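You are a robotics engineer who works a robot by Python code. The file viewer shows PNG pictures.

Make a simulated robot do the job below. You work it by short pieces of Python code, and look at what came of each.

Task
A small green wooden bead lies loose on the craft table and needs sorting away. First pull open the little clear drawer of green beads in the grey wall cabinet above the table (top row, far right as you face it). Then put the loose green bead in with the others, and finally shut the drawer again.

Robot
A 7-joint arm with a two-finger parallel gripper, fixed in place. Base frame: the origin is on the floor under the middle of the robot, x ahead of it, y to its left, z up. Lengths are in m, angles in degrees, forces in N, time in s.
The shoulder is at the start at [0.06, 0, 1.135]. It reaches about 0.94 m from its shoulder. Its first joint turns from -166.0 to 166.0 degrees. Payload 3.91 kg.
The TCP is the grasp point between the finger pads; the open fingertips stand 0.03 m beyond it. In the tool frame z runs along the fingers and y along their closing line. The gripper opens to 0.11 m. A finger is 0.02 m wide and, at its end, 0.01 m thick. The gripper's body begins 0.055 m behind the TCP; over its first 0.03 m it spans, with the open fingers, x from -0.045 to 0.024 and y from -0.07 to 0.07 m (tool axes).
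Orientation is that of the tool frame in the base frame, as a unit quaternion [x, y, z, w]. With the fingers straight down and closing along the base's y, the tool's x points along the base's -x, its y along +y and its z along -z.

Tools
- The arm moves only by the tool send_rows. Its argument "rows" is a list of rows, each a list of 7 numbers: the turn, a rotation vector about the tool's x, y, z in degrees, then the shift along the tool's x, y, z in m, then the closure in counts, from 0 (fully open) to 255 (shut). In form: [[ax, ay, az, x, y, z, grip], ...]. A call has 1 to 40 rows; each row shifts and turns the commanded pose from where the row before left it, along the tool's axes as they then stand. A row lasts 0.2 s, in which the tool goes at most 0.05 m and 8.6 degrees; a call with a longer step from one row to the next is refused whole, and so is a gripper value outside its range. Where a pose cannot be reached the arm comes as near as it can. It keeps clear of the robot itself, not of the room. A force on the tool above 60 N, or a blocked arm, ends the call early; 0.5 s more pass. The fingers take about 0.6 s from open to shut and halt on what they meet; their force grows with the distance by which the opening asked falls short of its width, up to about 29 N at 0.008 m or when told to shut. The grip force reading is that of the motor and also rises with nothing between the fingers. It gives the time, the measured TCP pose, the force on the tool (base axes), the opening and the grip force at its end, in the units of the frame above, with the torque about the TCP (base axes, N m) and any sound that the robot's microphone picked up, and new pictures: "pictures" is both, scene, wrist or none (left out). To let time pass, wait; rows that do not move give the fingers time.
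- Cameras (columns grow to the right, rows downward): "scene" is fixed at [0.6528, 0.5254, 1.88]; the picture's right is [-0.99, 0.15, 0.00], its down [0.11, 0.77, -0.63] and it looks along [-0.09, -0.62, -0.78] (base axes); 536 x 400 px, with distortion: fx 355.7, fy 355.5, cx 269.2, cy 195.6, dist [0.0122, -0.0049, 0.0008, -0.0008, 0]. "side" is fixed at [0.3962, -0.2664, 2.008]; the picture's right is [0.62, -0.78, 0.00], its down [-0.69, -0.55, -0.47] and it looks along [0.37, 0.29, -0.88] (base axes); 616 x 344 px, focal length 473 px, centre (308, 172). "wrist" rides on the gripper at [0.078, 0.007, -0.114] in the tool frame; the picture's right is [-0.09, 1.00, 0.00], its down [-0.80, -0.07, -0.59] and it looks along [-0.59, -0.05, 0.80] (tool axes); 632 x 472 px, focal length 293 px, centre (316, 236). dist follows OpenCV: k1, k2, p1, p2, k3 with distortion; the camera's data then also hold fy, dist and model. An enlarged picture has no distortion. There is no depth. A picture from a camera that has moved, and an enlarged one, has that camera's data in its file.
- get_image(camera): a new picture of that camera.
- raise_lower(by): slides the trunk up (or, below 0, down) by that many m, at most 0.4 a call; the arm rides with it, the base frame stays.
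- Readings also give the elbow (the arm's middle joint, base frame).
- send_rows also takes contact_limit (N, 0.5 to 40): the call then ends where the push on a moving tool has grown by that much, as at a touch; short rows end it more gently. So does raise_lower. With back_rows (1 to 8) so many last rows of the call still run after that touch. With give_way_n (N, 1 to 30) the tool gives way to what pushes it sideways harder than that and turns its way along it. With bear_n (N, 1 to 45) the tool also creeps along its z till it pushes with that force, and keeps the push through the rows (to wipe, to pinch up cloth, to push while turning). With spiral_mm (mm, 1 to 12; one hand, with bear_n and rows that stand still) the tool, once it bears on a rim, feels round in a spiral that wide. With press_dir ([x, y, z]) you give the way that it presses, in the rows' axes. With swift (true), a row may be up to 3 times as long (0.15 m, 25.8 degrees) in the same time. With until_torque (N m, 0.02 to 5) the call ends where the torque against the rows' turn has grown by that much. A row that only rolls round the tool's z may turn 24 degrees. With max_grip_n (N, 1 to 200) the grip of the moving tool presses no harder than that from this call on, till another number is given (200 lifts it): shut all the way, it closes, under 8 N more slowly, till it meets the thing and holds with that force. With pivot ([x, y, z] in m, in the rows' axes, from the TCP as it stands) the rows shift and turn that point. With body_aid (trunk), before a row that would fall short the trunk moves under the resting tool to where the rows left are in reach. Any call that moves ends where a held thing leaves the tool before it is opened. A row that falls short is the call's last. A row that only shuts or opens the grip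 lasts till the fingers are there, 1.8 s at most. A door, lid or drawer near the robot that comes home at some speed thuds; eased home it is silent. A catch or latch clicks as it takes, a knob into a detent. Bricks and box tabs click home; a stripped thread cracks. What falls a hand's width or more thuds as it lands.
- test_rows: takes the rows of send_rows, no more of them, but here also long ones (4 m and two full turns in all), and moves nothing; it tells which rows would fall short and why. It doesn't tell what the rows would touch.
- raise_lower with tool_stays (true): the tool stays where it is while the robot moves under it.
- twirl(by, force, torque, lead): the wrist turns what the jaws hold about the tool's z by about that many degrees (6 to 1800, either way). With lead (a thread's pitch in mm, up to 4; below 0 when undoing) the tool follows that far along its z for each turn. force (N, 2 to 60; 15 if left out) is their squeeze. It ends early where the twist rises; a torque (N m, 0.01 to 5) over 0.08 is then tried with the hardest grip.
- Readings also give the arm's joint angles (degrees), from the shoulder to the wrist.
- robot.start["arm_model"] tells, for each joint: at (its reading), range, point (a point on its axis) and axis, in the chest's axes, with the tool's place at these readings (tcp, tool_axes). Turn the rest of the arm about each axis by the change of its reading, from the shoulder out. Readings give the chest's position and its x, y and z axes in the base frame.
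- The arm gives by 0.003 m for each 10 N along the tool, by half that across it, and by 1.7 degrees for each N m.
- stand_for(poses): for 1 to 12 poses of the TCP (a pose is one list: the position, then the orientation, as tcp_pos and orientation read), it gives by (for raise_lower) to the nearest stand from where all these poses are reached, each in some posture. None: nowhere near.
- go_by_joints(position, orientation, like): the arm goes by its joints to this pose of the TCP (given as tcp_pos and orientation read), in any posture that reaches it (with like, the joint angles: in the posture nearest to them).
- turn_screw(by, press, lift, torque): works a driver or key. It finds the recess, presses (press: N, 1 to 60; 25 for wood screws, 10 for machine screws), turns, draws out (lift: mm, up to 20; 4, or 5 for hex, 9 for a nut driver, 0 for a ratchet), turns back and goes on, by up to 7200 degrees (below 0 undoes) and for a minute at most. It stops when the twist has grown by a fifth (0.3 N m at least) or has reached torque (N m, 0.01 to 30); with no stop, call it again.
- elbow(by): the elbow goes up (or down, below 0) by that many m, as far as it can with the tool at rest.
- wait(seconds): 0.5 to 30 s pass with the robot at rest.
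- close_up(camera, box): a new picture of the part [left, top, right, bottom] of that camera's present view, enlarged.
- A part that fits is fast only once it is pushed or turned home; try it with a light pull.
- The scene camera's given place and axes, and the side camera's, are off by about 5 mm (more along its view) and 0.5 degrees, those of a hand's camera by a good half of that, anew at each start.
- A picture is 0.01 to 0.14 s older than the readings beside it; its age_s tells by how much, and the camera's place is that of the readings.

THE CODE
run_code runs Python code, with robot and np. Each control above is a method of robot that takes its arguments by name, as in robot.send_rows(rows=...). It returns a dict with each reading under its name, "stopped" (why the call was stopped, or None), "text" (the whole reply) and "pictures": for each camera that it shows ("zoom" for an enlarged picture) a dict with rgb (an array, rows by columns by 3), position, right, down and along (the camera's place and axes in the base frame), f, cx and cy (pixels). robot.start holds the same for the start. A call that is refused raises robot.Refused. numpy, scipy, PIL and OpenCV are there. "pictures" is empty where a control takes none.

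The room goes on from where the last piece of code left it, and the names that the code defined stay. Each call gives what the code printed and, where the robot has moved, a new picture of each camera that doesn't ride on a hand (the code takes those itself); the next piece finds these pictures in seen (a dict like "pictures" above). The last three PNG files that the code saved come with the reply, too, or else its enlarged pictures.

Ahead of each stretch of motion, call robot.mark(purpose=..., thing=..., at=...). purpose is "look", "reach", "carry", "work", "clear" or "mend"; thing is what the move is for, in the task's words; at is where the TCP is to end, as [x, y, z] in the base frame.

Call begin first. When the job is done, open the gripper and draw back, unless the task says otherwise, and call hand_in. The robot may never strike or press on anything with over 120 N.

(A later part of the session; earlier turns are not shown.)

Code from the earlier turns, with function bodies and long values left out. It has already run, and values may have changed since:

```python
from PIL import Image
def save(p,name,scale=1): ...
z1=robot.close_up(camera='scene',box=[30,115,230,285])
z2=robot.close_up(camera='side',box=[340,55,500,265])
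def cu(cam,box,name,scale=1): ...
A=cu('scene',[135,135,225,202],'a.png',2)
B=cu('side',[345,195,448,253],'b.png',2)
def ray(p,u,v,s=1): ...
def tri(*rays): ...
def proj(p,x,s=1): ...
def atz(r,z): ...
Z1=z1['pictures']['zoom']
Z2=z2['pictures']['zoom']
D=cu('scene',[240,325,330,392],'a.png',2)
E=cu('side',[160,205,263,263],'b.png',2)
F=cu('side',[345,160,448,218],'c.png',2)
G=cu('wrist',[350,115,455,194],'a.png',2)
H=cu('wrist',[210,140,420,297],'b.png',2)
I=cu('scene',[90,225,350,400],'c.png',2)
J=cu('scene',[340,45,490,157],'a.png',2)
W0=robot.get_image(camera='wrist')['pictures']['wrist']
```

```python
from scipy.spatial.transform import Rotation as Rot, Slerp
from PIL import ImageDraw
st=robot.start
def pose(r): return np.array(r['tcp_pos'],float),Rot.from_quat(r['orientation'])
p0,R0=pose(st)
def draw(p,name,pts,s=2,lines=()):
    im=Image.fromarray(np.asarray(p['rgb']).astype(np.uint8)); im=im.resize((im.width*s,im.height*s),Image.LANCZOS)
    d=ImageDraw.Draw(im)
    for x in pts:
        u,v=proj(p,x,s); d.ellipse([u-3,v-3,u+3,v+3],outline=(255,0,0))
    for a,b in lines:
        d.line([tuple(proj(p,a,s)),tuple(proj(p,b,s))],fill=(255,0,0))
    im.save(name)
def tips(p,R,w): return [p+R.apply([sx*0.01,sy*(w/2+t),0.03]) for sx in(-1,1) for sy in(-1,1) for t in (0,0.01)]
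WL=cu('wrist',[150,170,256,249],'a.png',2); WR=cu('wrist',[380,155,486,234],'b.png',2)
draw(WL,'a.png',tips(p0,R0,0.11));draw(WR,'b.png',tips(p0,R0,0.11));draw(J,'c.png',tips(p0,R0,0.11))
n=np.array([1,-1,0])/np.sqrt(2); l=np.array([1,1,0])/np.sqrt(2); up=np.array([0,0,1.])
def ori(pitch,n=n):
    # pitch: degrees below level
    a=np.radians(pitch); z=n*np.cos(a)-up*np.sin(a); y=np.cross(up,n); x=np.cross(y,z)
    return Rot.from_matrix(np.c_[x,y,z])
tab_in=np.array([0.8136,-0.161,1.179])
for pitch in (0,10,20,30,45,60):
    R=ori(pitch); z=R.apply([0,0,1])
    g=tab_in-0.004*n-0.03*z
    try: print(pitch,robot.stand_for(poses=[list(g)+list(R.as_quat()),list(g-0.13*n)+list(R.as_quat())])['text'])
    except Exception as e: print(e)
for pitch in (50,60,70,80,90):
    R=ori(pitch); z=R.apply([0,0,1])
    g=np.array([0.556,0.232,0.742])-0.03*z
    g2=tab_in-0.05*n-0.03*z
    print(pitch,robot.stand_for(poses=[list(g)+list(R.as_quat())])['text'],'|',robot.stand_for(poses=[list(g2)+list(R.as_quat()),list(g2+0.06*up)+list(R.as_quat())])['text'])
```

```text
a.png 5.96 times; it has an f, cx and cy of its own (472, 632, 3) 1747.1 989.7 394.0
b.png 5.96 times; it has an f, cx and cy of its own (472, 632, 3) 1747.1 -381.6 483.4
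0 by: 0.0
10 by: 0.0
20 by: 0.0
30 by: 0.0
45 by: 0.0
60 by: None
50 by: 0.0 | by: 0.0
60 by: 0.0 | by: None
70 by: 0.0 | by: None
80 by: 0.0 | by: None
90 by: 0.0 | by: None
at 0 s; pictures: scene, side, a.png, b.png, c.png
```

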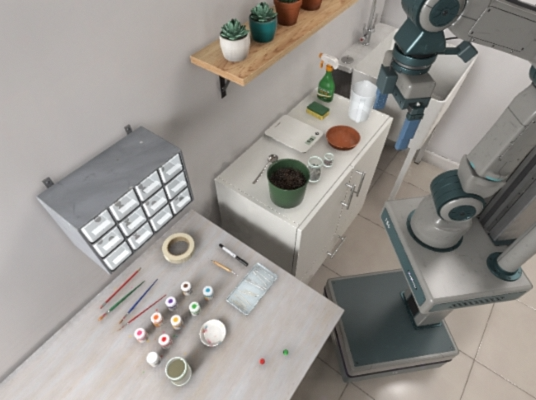

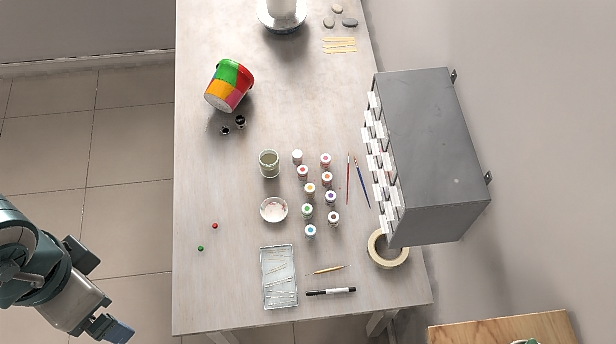

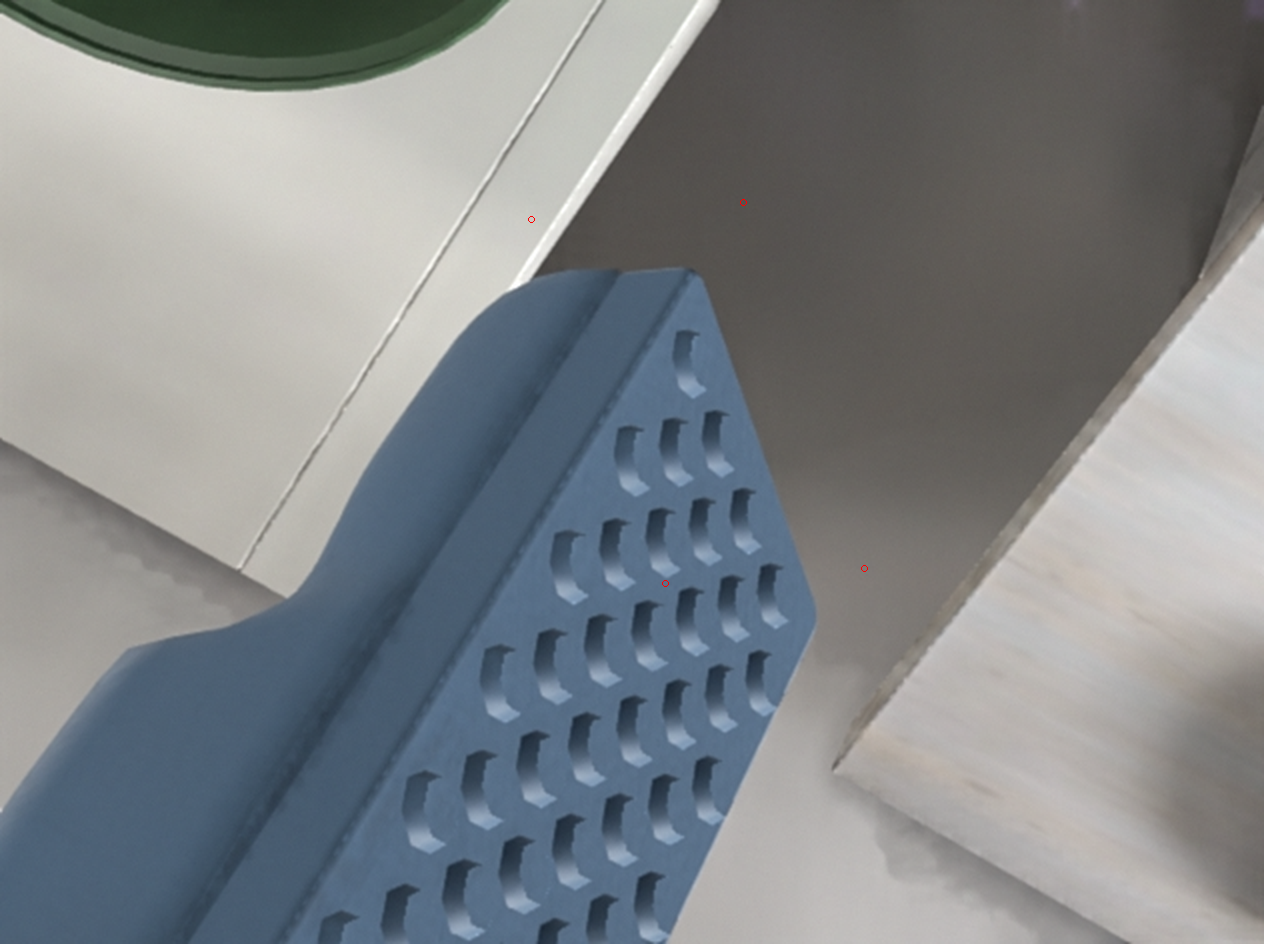

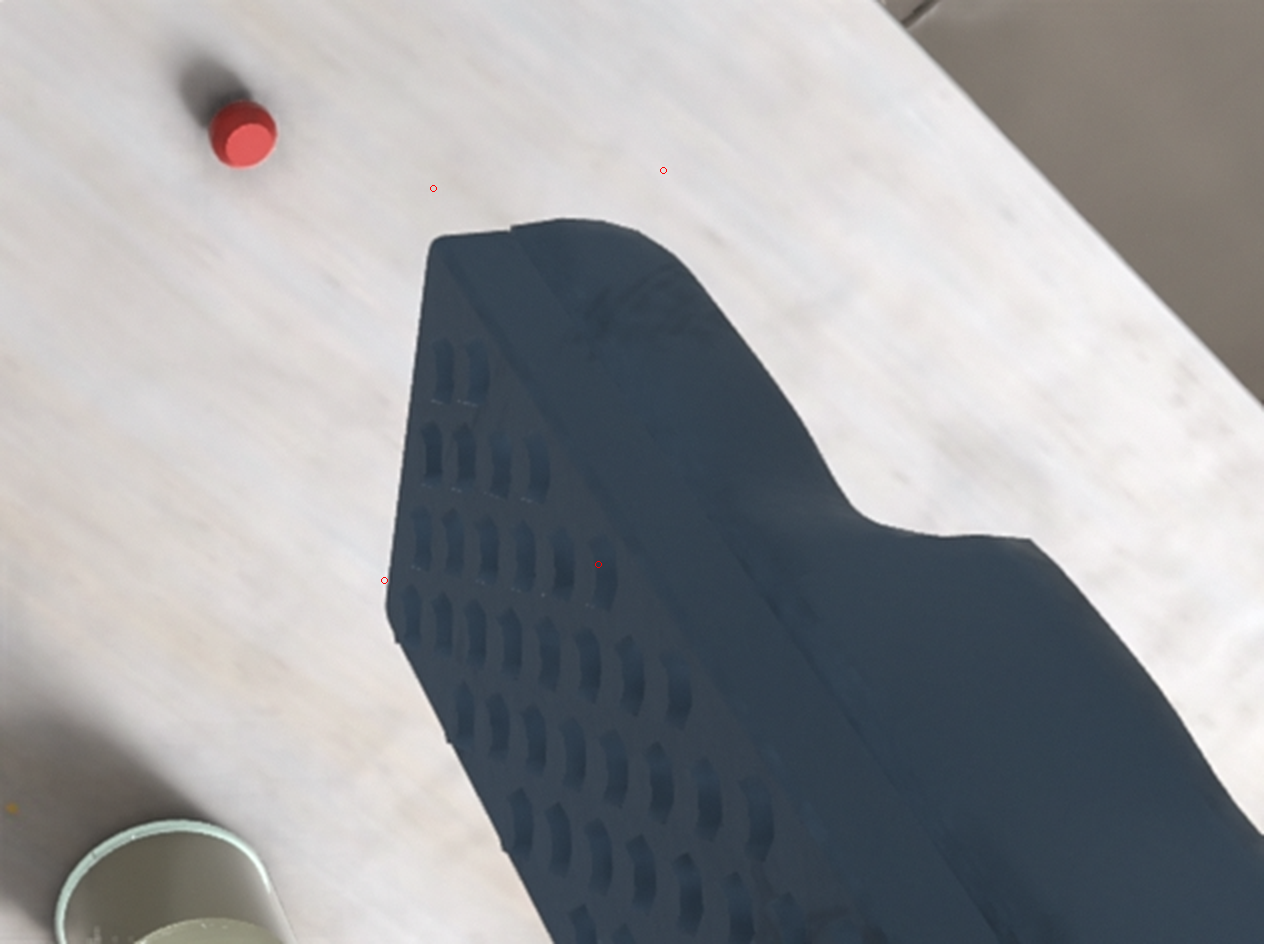

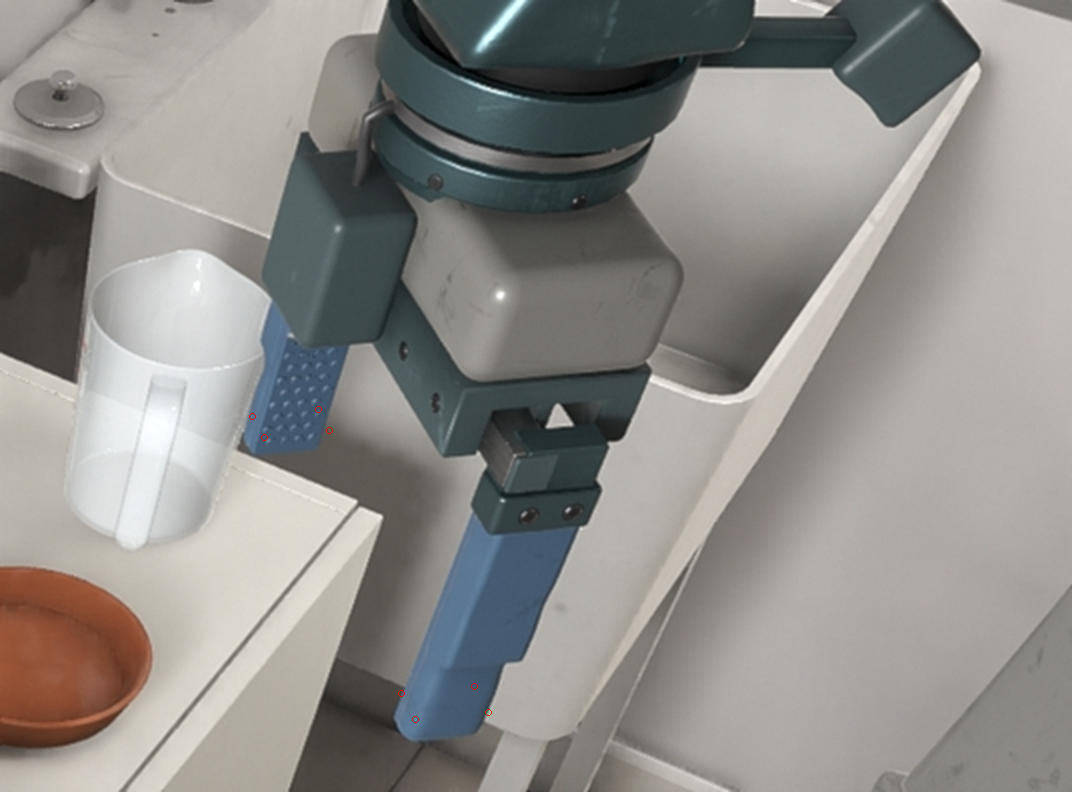

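```python
S0=st['pictures']['scene'];Si0=st['pictures']['side']
print('shelf corner',tri(ray(S0,243,77),ray(Si0,428,327)))
def cnt(w): return float(np.clip(round(255*(1-w/0.11)),0,255))
def rows_from(p,R,poses,grips):
    rows=[]
    for (q,Q),g in zip(poses,grips):
        rows.append([float(v) for v in list((R.inv()*Q).as_rotvec(degrees=True))+list(R.inv().apply(q-p))]+[float(g)])
        p,R=q,Q
    return rows
def bez(P,t):
    P=[np.array(a,float) for a in P]
    while len(P)>1: P=[(1-t)*a+t*b for a,b in zip(P[:-1],P[1:])]
    return P[0]
def ease(N,ramp=3):
    v=np.array([min(1,(i+0.6)/ramp,(N-i-0.4)/ramp) for i in range(N)]);return np.cumsum(v)/v.sum()
def path(p,R,ctrl,Q,g0,g1,vmax=0.04,wmax=7,rot=(0,1),ramp=3):
    P=[p]+list(ctrl); ts=np.linspace(0,1,400); X=np.array([bez(P,t) for t in ts])
    s=np.r_[0,np.cumsum(np.linalg.norm(np.diff(X,axis=0),axis=1))]; L=s[-1]
    sl=Slerp([0,1],Rot.concatenate([R,Q]))
    for N in range(2,41):
        e=ease(N,ramp)
        poses=[(bez(P,np.interp(f*L,s,ts)),sl(float(np.clip((f-rot[0])/(rot[1]-rot[0]),0,1)))) for f in e]
        rows=rows_from(p,R,poses,[round(g0+(g1-g0)*min(1,f*1.5)) for f in e]); a=np.array(rows)
        if np.linalg.norm(a[:,:3],axis=1).max()<=wmax and np.linalg.norm(a[:,3:6],axis=1).max()<=vmax: break
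    return rows
Rg=ori(30); zg=Rg.apply([0,0,1])
pre=tab_in-0.055*n-0.004*up-0.03*zg
rows=path(p0,R0,[pre-0.16*n+0.03*up,pre],Rg,0,cnt(0.062))
print(pre,len(rows)); print(robot.test_rows(rows=rows+rows_from(pre,Rg,[(pre+0.05*n,Rg),(pre-0.07*n,Rg)],[111,111])))
```

```text
shelf corner (array([ 0.596 , -0.3231,  1.3313]), [0.0033, 0.0033])
[ 0.7563 -0.1037  1.19  ] 16
{'stopped': None, 'text': 'every row is in reach', 'every row is in reach': '', 'pictures': {}}
at 0 s; pictures: scene, side
```

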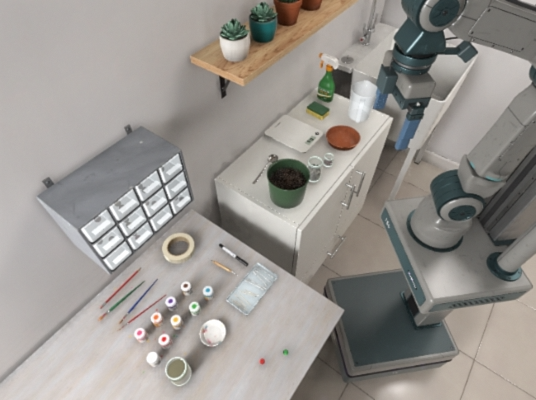

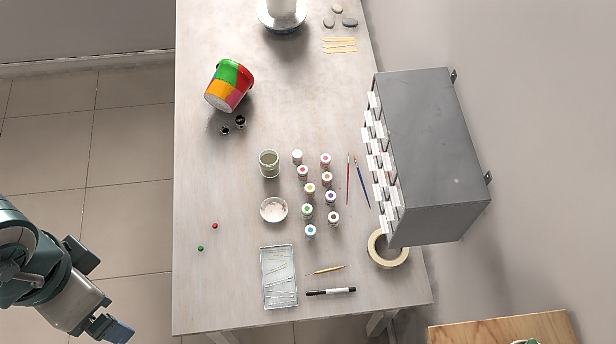

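```python
robot.mark(purpose='reach',thing='little clear drawer of green beads (its pull tab)',at=[float(v) for v in pre+0.048*n])
r=robot.send_rows(rows=rows,pictures='wrist'); print(r['text'])
cp,cR,cg=pre.copy(),Rg,cnt(0.062)
p1,R1=pose(r); print(p1-pre,(Rg.inv()*R1).as_rotvec(degrees=True))
W1=r['pictures']['wrist'];save(W1,'a.png',2)
u,v=proj(W1,tab_in);print(u,v)
W1z=cu('wrist',[int(u-100),int(v-65),int(u+100),int(v+85)],'b.png',2)
S1=cu('side',[310,175,430,242],'c.png',2)
```

```text
time_s: 3.6
tcp_pos: [0.754, -0.1042, 1.1898]
orientation: [0.33, 0.802, -0.19, 0.459]
wrist_force: [-0.1, -0.5, -0.5]
torque: [-0.03, 0.0, -0.01]
width: 0.0632
grasp_force: 0.0
joint angles: [0.2, 34.2, 3.4, 84.6, -77.6, 42.0, 100.4]
elbow: [0.3033, 0.0013, 1.4294]
joints allow a turn about the tool's z of: [70.0, -270.0]
trunk travel left (down, up): [-0.58, 0.03]
chest position: [-0.0005, 0.0006, 1.1335]
chest axes: [[1.0, 0.0, -0.0001], [0.0, 1.0, 0.0001], [0.0001, -0.0001, 1.0]]
[-0.0023 -0.0005 -0.0002] [-0.1279  0.3901 -0.1952]
321.3969326694468 202.73535255662605
b.png 3.15 times; it has an f, cx and cy of its own (472, 632, 3) 922.1 300.3 311.5
c.png 5.13 times; it has an f, cx and cy of its own (344, 616, 3) 2425.8 -10.3 -15.4
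at 4 s; pictures: scene, side, a.png, b.png, c.png
```

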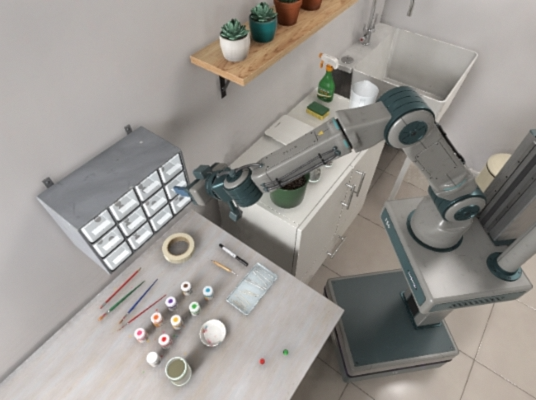

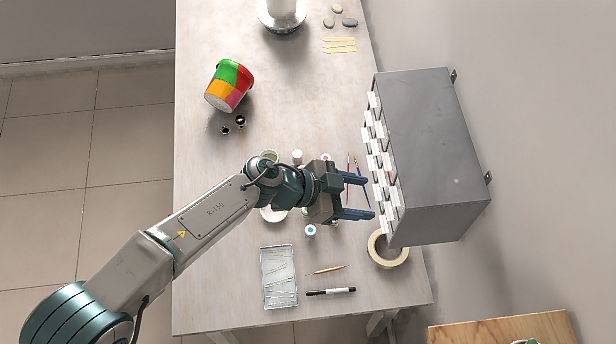

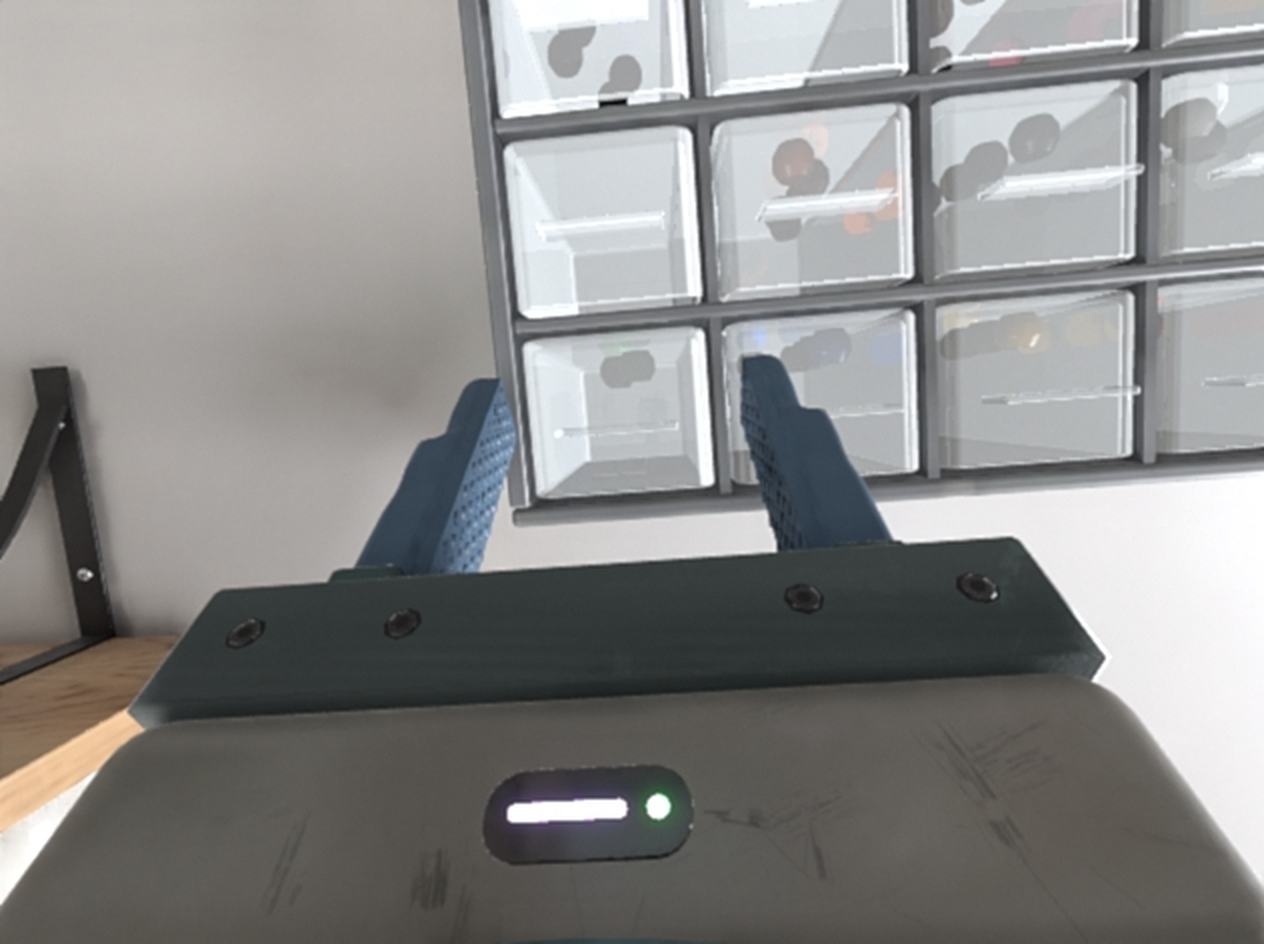

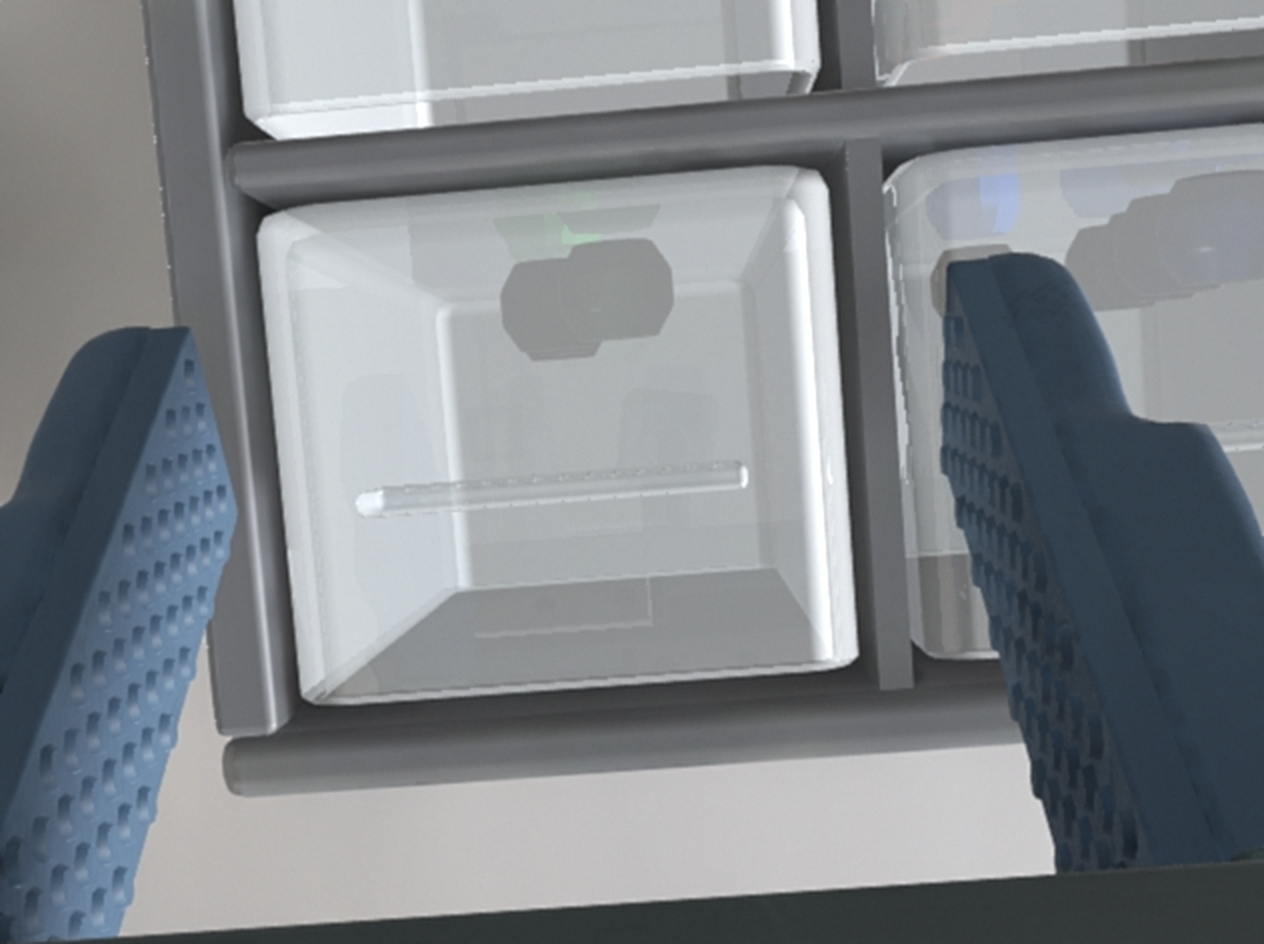

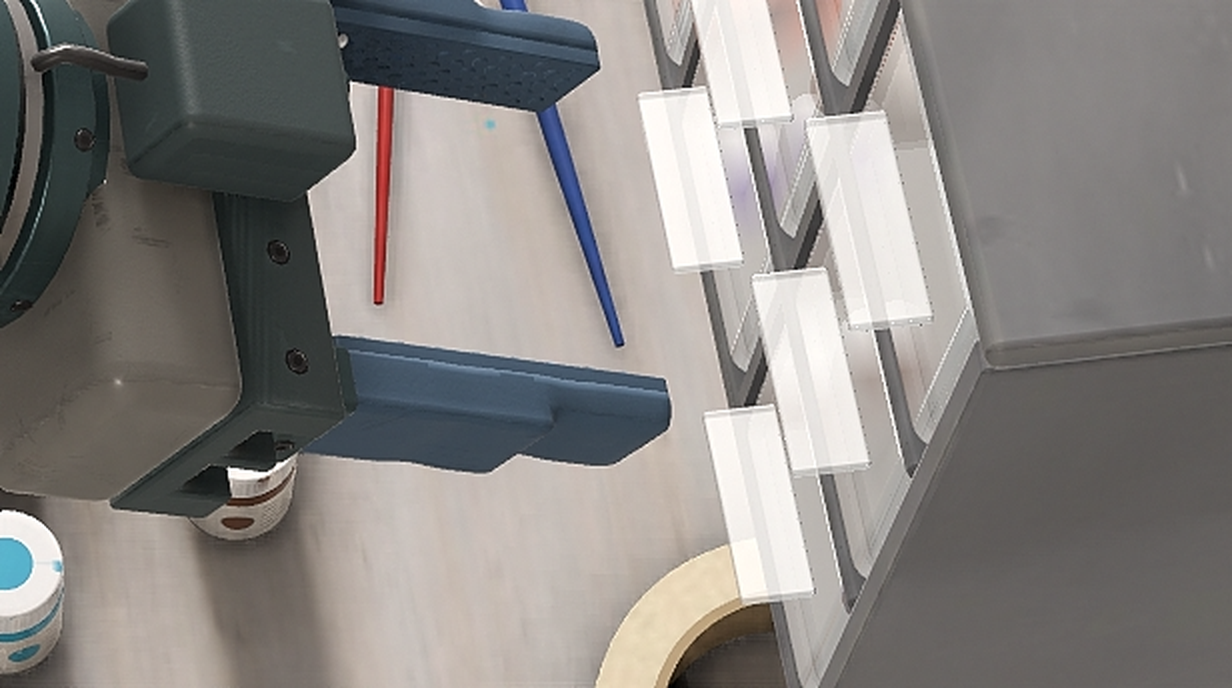

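```python
Sc1=cu('scene',[145,150,235,217],'a.png',2)
rr=robot.get_image(camera='wrist'); print(rr['text'], {a:b for a,b in rr['pictures']['wrist'].items() if a!='rgb'}, {a:b for a,b in W1.items() if a!='rgb'},{a:b for a,b in W1z.items() if a!='rgb'})
draw(Sc1,'a.png',tips(p1,R1,0.0632));draw(S1,'b.png',tips(p1,R1,0.0632));draw(W1z,'c.png',tips(p1,R1,0.0632))
```

```text
a.png 5.91 times; it has an f, cx and cy of its own (396, 536, 3) 2100.5 734.7 269.2
taken {'position': array([ 0.6626, -0.0024,  1.1801]), 'right': array([0.735 , 0.674 , 0.0739]), 'down': array([-0.1261,  0.0288,  0.9916]), 'along': array([ 0.6663, -0.7381,  0.1061]), 'f': 293.0, 'cx': 316.0, 'cy': 236.0, 'age_s': 0.117} {'position': array([ 0.6626, -0.0024,  1.1801]), 'right': array([0.735 , 0.674 , 0.0739]), 'down': array([-0.1261,  0.0288,  0.9916]), 'along': array([ 0.6663, -0.7381,  0.1061]), 'f': 293.0, 'cx': 316.0, 'cy': 236.0, 'age_s': 0.117} {'position': array([ 0.6626, -0.0024,  1.1801]), 'right': array([0.735 , 0.674 , 0.0739]), 'down': array([-0.1261,  0.0288,  0.9916]), 'along': array([ 0.6663, -0.7381,  0.1061]), 'f': 922.1, 'cx': 300.3, 'cy': 311.5, 'age_s': 0.117}
at 4 s; pictures: a.png, b.png, c.png
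```

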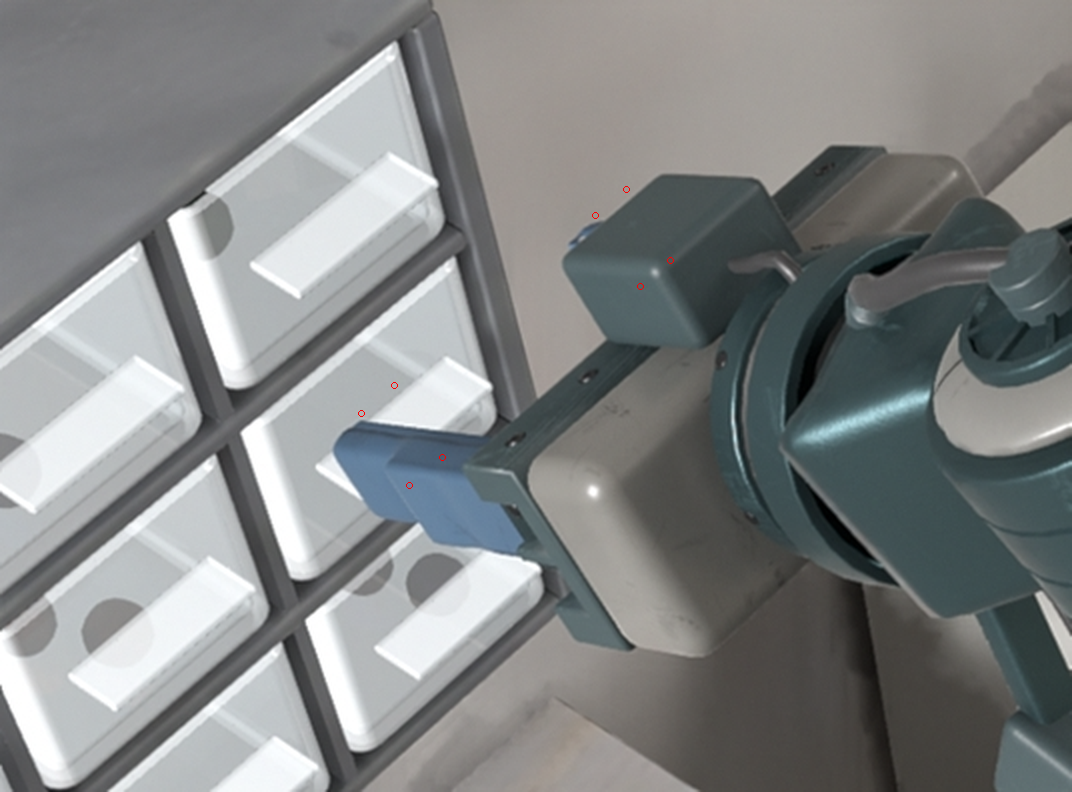

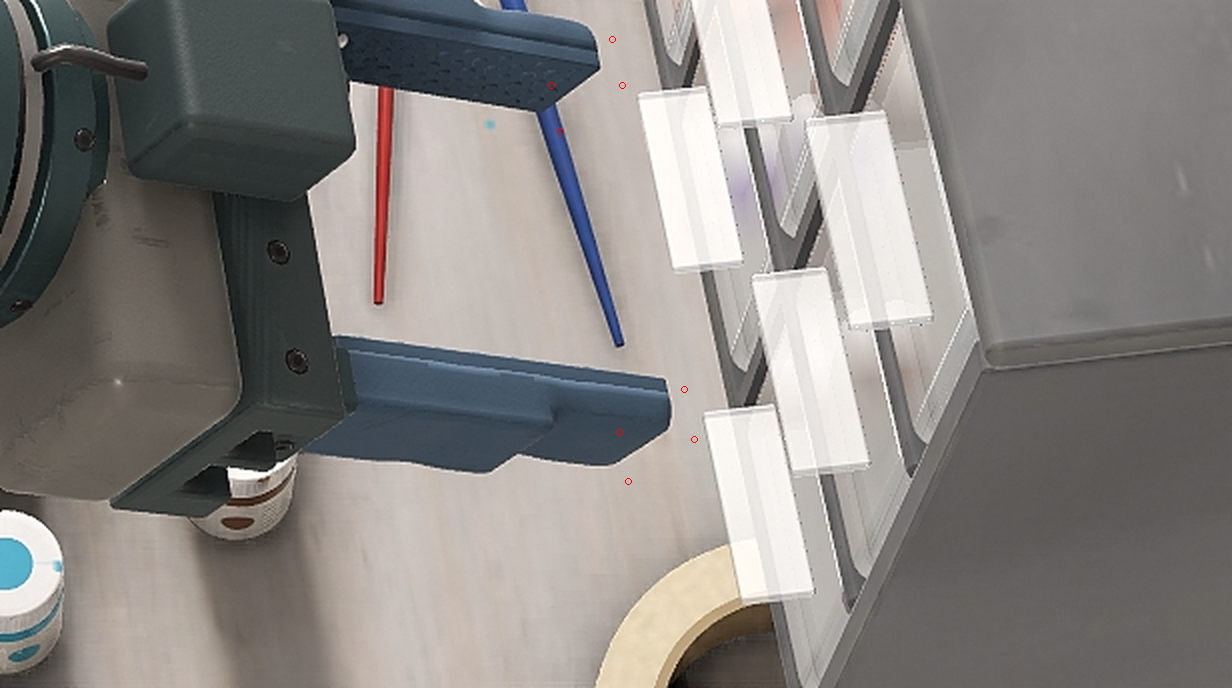

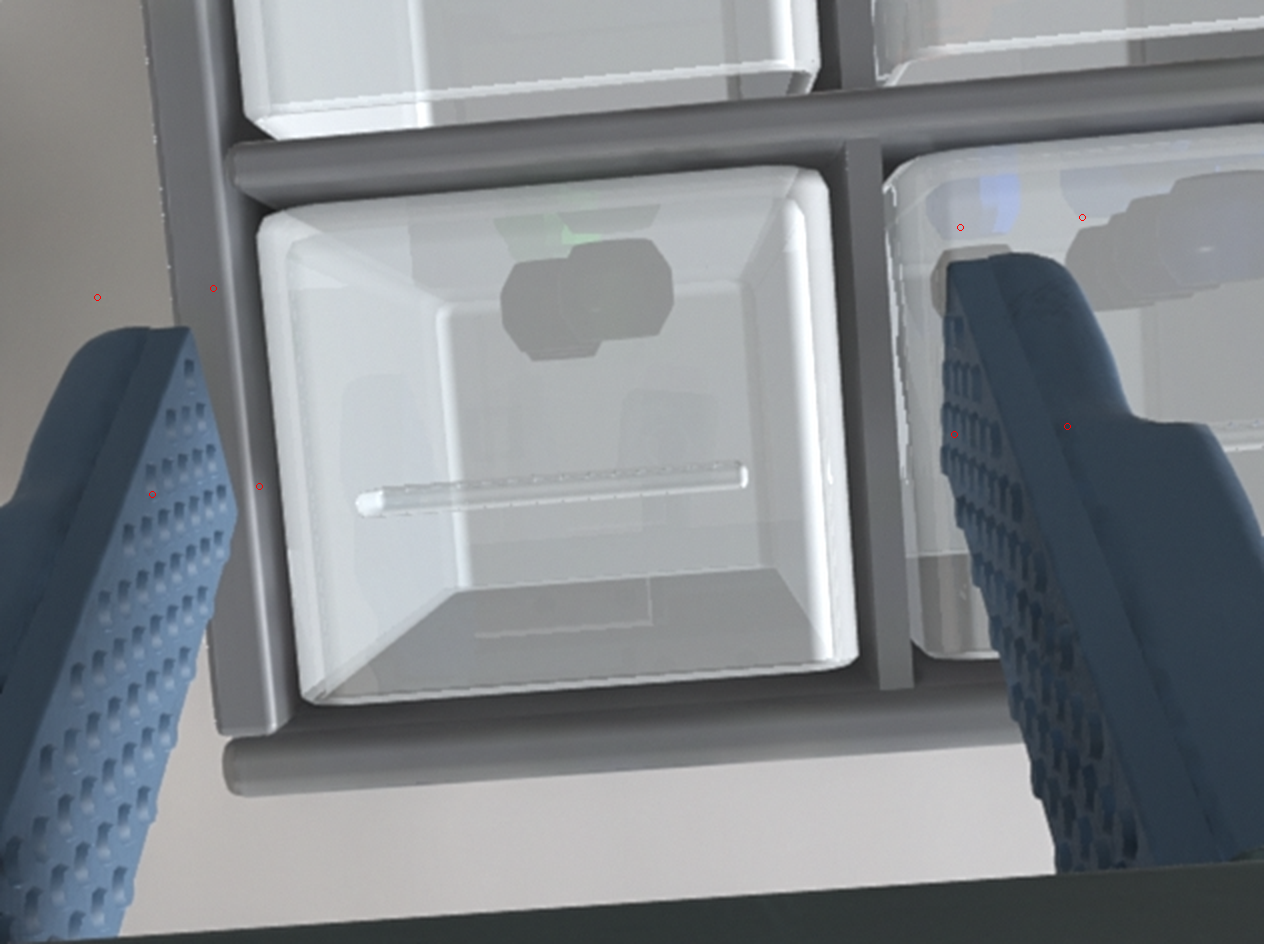

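```python
from scipy.optimize import least_squares
# obs: (camera, picture, scale, toolpose or None, u, v)
P0=(p0,R0);P1=(p1,R1)
fobs=[('w',WL,P0,P0,0.11,1,-1,694,266),('w',WL,P0,P0,0.11,-1,-1,819,620),('w',WR,P0,P0,0.11,1,1,431,238),('w',WR,P0,P0,0.11,-1,1,385,615),
('w',W1z,P1,P1,0.0632,1,-1,190,326),('w',W1z,P1,P1,0.0632,-1,-1,238,517),('w',W1z,P1,P1,0.0632,1,1,948,261),('w',W1z,P1,P1,0.0632,-1,1,942,465),
('c',J,None,P0,0.11,-1,-1,253,456),('c',J,None,P0,0.11,1,-1,318,450),('c',J,None,P0,0.11,-1,1,394,718),('c',Sc1,None,P1,0.0632,-1,1,361,421),
('s',S1,None,P1,0.0632,-1,1,600,68),('s',S1,None,P1,0.0632,1,1,540,113),('s',S1,None,P1,0.0632,-1,-1,666,378)]
pts={'tor':[('c',A,2,None,556,362),('s',F,2,None,571,553),('w',W1z,2,P1,358,519)],
'tol':[('c',A,2,None,416,473),('s',F,2,None,521,316),('w',W1z,2,P1,748,487)],
'tir':[('c',A,2,None,508,332),('s',F,2,None,668,544)],'til':[('c',A,2,None,369,441),('s',F,2,None,611,307)],
'tfr':[('c',A,2,None,547,170),('s',B,2,None,732,163),('w',W1z,2,P1,226,798)],
'tfl':[('c',Z1,1,None,147,266),('s',Z2,1,None,234,30)],'tbl':[('c',Z1,1,None,51,188),('s',Z2,1,None,352,19)],'tbr':[('c',Z1,1,None,293,26),('s',Z2,1,None,424,237)],
'bfr':[('c',A,2,None,702,768),('s',B,2,None,522,641),('w',H,2,P0,236,796)],
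'green':[('c',D,2,None,545,315),('s',E,2,None,483,505),('w',G,2,P0,573,331)],
'red':[('c',D,2,None,266,424),('s',E,2,None,653,237),('w',G,2,P0,612,622)],
'tabcorner':[('c',I,2,None,1048,421),('w',W0,2,P0,721,114)],'tabcorner2':[('c',I,2,None,421,5),('w',H,2,P0,63,567)]}
for nm,h,i,z in zip('blue gr brown purple yellow orange rd pink'.split(),[(700,485),(792,546),(660,594),(748,655),(857,623),(829,706),(952,662),(900,761)],[(484,338),(428,404),(394,319),(330,383),(352,459),(270,448),(304,539),(204,513)],[(129,287),(123,251),(167,264),(162,229),(127,217),(156,199),(115,188),(153,169)]):
    pts[nm]=[('w',H,2,P0,*h),('c',I,2,None,*i),('s',Z2,1,None,*z)]
def fix(cam,p,TP,x):
    k={'c':0,'s':6,'w':12}[cam]; dt,dr=x[k:k+3],x[k+3:k+6]
    if cam=='w': dt,dr=TP[1].apply(dt),TP[1].apply(dr)
    Q=Rot.from_rotvec(dr); q=dict(p); q['position']=p['position']+dt
    for a in('right','down','along'): q[a]=Q.apply(np.array(p[a]))
    return q
def solve():
    names=list(pts); X0=np.concatenate([np.zeros(21)]+[tri(*[ray(o[1],o[4],o[5],o[2]) for o in pts[k]])[0] for k in names])
    def res(x):
        r=list(x[0:3]/.005)+list(x[3:6]/.008)+list(x[6:9]/.005)+list(x[9:12]/.008)+list(x[12:15]/.003)+list(x[15:18]/.005)+list(x[18:21]/.0007)
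        for cam,p,TP,FP,w,sx,sy,u,v in fobs:
            X=FP[0]+FP[1].apply([sx*(.01+x[18]),sy*(w/2+x[19]),.03+x[20]]); q=fix(cam,p,TP,x)
            r+=list((proj(q,X,2)-[u,v])/(2*p['f'])*((X-q['position'])@q['along'])/(0.0003 if cam=='w' else 0.0008))
        for i,k in enumerate(names):
            X=x[21+3*i:24+3*i]
            for cam,p,s,TP,u,v in pts[k]:
                q=fix(cam,p,TP,x); dd=(X-q['position'])@q['along']; r+=list((proj(q,X,s)-[u,v])/(s*p['f'])*dd/max(0.0005,dd/(s*p['f'])))
        return np.array(r)
    sol=least_squares(res,X0,x_scale=0.001); x=sol.x
    print('rms',np.sqrt(np.mean(sol.fun**2)),np.abs(sol.fun).max()); print(x[:18].reshape(6,3),x[18:21])
    return x,{k:x[21+3*i:24+3*i] for i,k in enumerate(names)}
xc,PT=solve()
for k,v in PT.items(): print(k,v,'n,l',round(v@n,4),round(v@l,4))
d=PT['tfl']-PT['tfr'];print(np.degrees(np.arctan2(d[1],d[0])));d=PT['tbl']-PT['tbr'];print(np.degrees(np.arctan2(d[1],d[0])))
t=p1+R1.apply([0,0,.03]);print('tip',t,t@n,t@l, 'cmd tip',(cp+0.03*zg)@n,(cp+0.03*zg)@l)
```

```text
rms 0.4881016530573221 1.6592646585430604
[[-0.0012 -0.0061 -0.0026]
 [-0.004   0.0062 -0.0027]
 [-0.0007  0.0017 -0.0044]
 [-0.0042 -0.0012 -0.0059]
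 [ 0.0012  0.0017  0.0036]
 [-0.0008 -0.0037  0.0047]] [-0.0003  0.0001 -0.0004]
tor [ 0.7812 -0.1697  1.1858] n,l 0.6723 0.4324
tol [ 0.8117 -0.14    1.1855] n,l 0.673 0.4749
tir [ 0.7922 -0.181   1.1853] n,l 0.6882 0.4322
til [ 0.8222 -0.1508  1.1855] n,l 0.6881 0.4747
tfr [ 0.7769 -0.1959  1.2192] n,l 0.6879 0.4109
tfl [0.9995 0.0259 1.2182] n,l 0.6884 0.725
tbl [ 1.1116 -0.0851  1.2192] n,l 0.8462 0.7259
tbr [ 0.8876 -0.3071  1.2196] n,l 0.8448 0.4105
bfr [ 0.7769 -0.1973  1.001 ] n,l 0.6888 0.4098
green [0.5516 0.2255 0.7653] n,l 0.2306 0.5495
red [0.624  0.2404 0.7651] n,l 0.2713 0.6112
tabcorner [0.3409 0.1254 0.7515] n,l 0.1524 0.3298
tabcorner2 [ 0.8196 -0.3527  0.7544] n,l 0.829 0.3302
blue [0.7692 0.0131 0.796 ] n,l 0.5347 0.5532
gr [0.8133 0.0596 0.7955] n,l 0.533 0.6173
brown [ 0.8388 -0.0135  0.7958] n,l 0.6027 0.5836
purple [0.8869 0.032  0.7951] n,l 0.6045 0.6498
yellow [0.8693 0.0934 0.7953] n,l 0.5486 0.6808
orange [0.9294 0.0762 0.7945] n,l 0.6033 0.7111
rd [0.9023 0.1463 0.795 ] n,l 0.5346 0.7415
pink [0.9744 0.117  0.7957] n,l 0.6063 0.7717
44.90264042323349
44.744407405974485
tip [ 0.7723 -0.1225  1.1746] 0.6327169455410013 0.45954458527872566 cmd tip 0.6341462689444092 0.4614578854023409
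at 4 s; pictures: none, as the robot has not moved
```

```python
def nlz(a,b,c): return a*n+b*l+c*up
def show(r):
    p,R=pose(r); t=p+R.apply([0,0,.03])
    print(r['text']); print('tip n,l,z',round(t@n,4),round(t@l,4),round(t[2],4)); return p,R
tgt=nlz(0.681,0.4536,1.179); dl=tgt-t
rows=path(cp,cR,[cp+dl-0.028*n,cp+dl],cR,cg,cg,vmax=0.01,ramp=2)
r=robot.send_rows(rows=rows,contact_limit=5,pictures='wrist'); cp=cp+dl
p2,R2=show(r);P2=(p2,R2)
W2z=cu('wrist',[215,130,415,280],'a.png',2)
S2=cu('side',[335,180,438,238],'b.png',2)
Sc2=cu('scene',[135,135,225,202],'c.png',2)
```

```text
time_s: 6.1
tcp_pos: [0.7843, -0.1425, 1.1956]
orientation: [0.331, 0.802, -0.191, 0.459]
wrist_force: [0.9, -0.1, 0.5]
torque: [-0.02, 0.03, 0.01]
width: 0.0632
grasp_force: 0.1
joint angles: [4.1, 38.5, 3.9, 76.1, -74.1, 40.1, 92.9]
elbow: [0.3274, -0.017, 1.4105]
joints allow a turn about the tool's z of: [80.0, -260.0]
trunk travel left (down, up): [-0.58, 0.03]
chest position: [-0.0005, 0.0008, 1.1335]
chest axes: [[1.0, 0.0, -0.0001], [0.0, 1.0, 0.0], [0.0001, 0.0, 1.0]]
tip n,l,z 0.6812 0.4538 1.1804
a.png 3.15 times; it has an f, cx and cy of its own (472, 632, 3) 922.1 319.1 333.5
b.png 5.93 times; it has an f, cx and cy of its own (344, 616, 3) 2802.8 -157.6 -47.4
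c.png 5.90 times; it has an f, cx and cy of its own (396, 536, 3) 2098.0 793.1 357.6
at 6 s; pictures: scene, side, a.png, b.png, c.png
```

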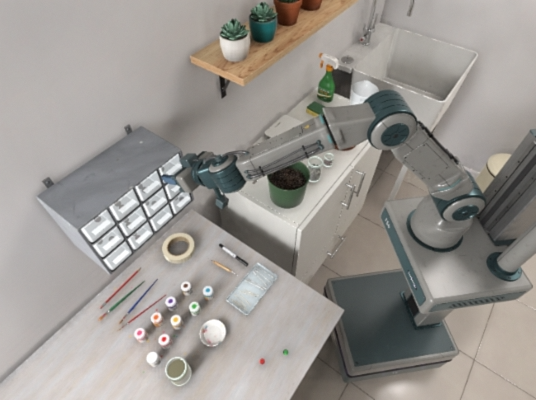

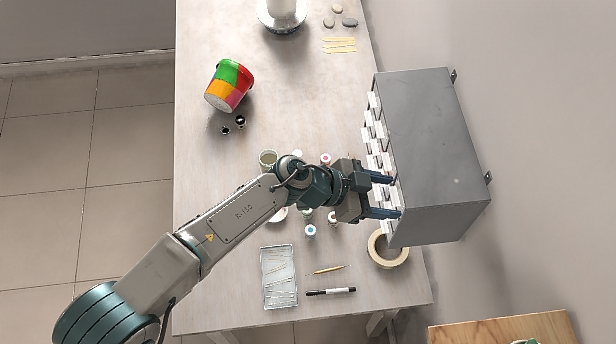

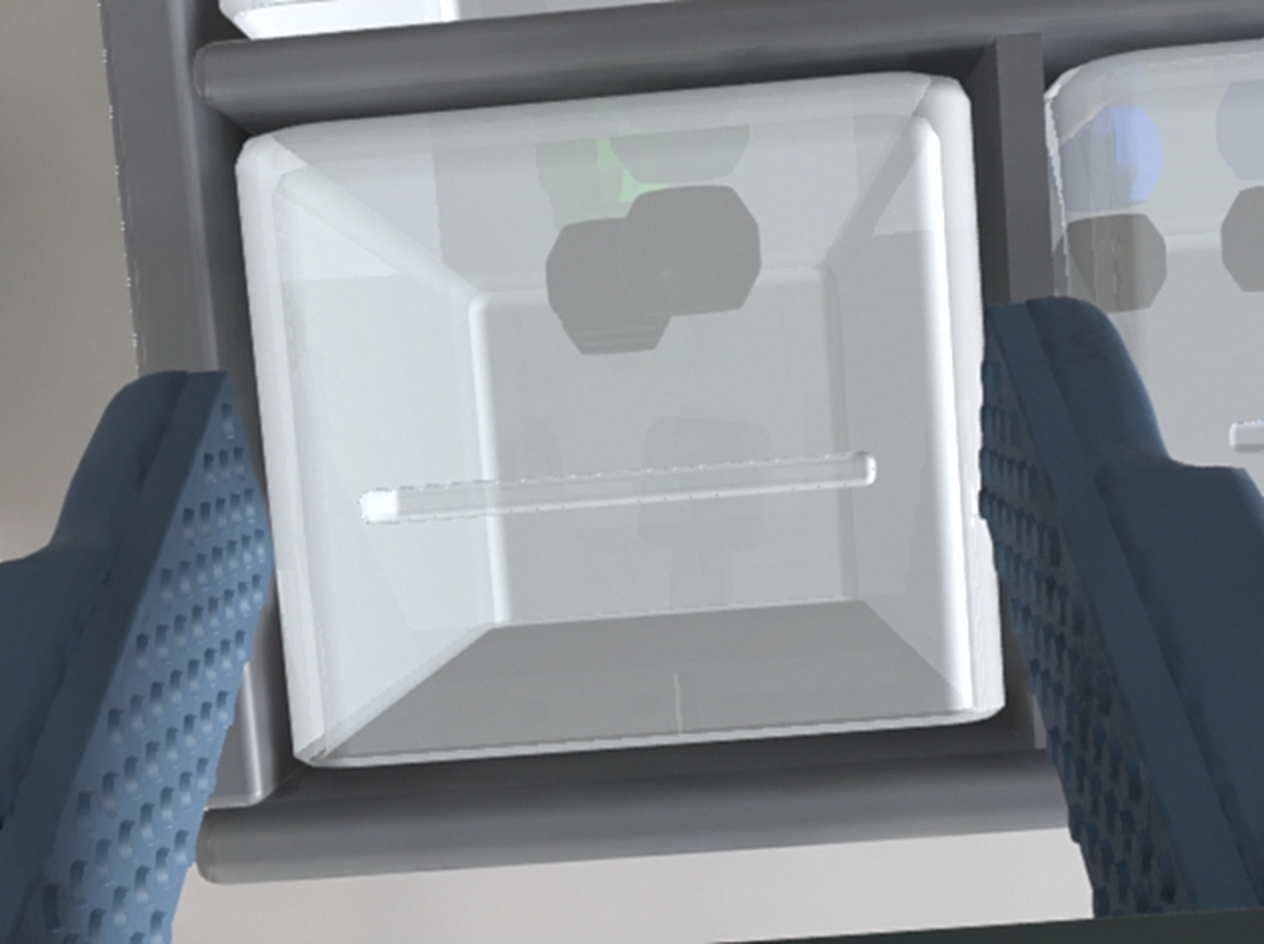

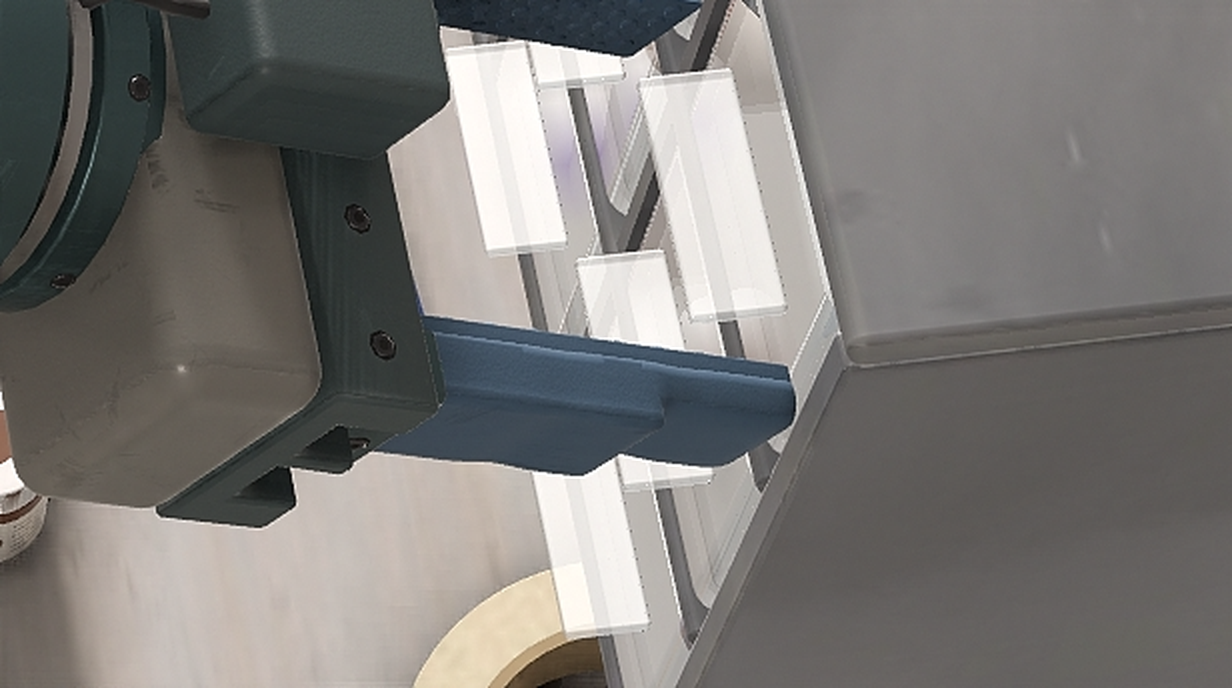

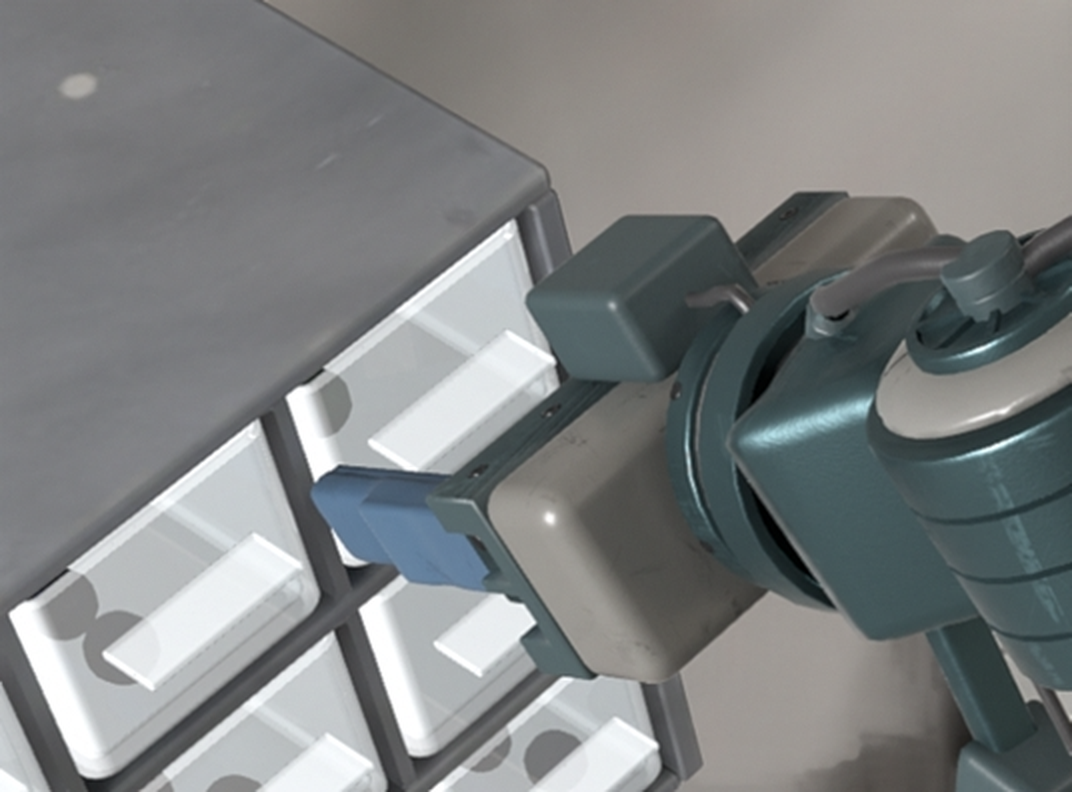

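```python
r=robot.send_rows(rows=[[0,0,0,0,0,0,255]],max_grip_n=15); cg=255
p3,R3=show(r)
W3z=cu('wrist',[215,130,415,280],'a.png',2)
S3=cu('side',[335,180,438,238],'b.png',2)
```

```text
time_s: 7.2
tcp_pos: [0.7848, -0.1418, 1.1944]
orientation: [0.331, 0.8, -0.19, 0.463]
wrist_force: [0.1, 0.5, 0.6]
mean force: [-0.38, -0.07, 0.36]
torque: [-0.12, -0.02, -0.19]
width: 0.0435
grasp_force: 14.7
joint angles: [3.9, 38.4, 3.6, 76.3, -74.5, 39.9, 93.7]
elbow: [0.3274, -0.017, 1.4105]
joints allow a turn about the tool's z of: [80.0, -260.0]
trunk travel left (down, up): [-0.58, 0.03]
chest position: [-0.0005, 0.0007, 1.1335]
chest axes: [[1.0, 0.0, -0.0001], [0.0, 1.0, 0.0], [0.0001, 0.0, 1.0]]
tip n,l,z 0.6812 0.4548 1.1794
a.png 3.15 times; it has an f, cx and cy of its own (472, 632, 3) 922.1 319.1 333.5
b.png 5.93 times; it has an f, cx and cy of its own (344, 616, 3) 2802.8 -157.6 -47.4
at 7 s; pictures: scene, side, a.png, b.png
```

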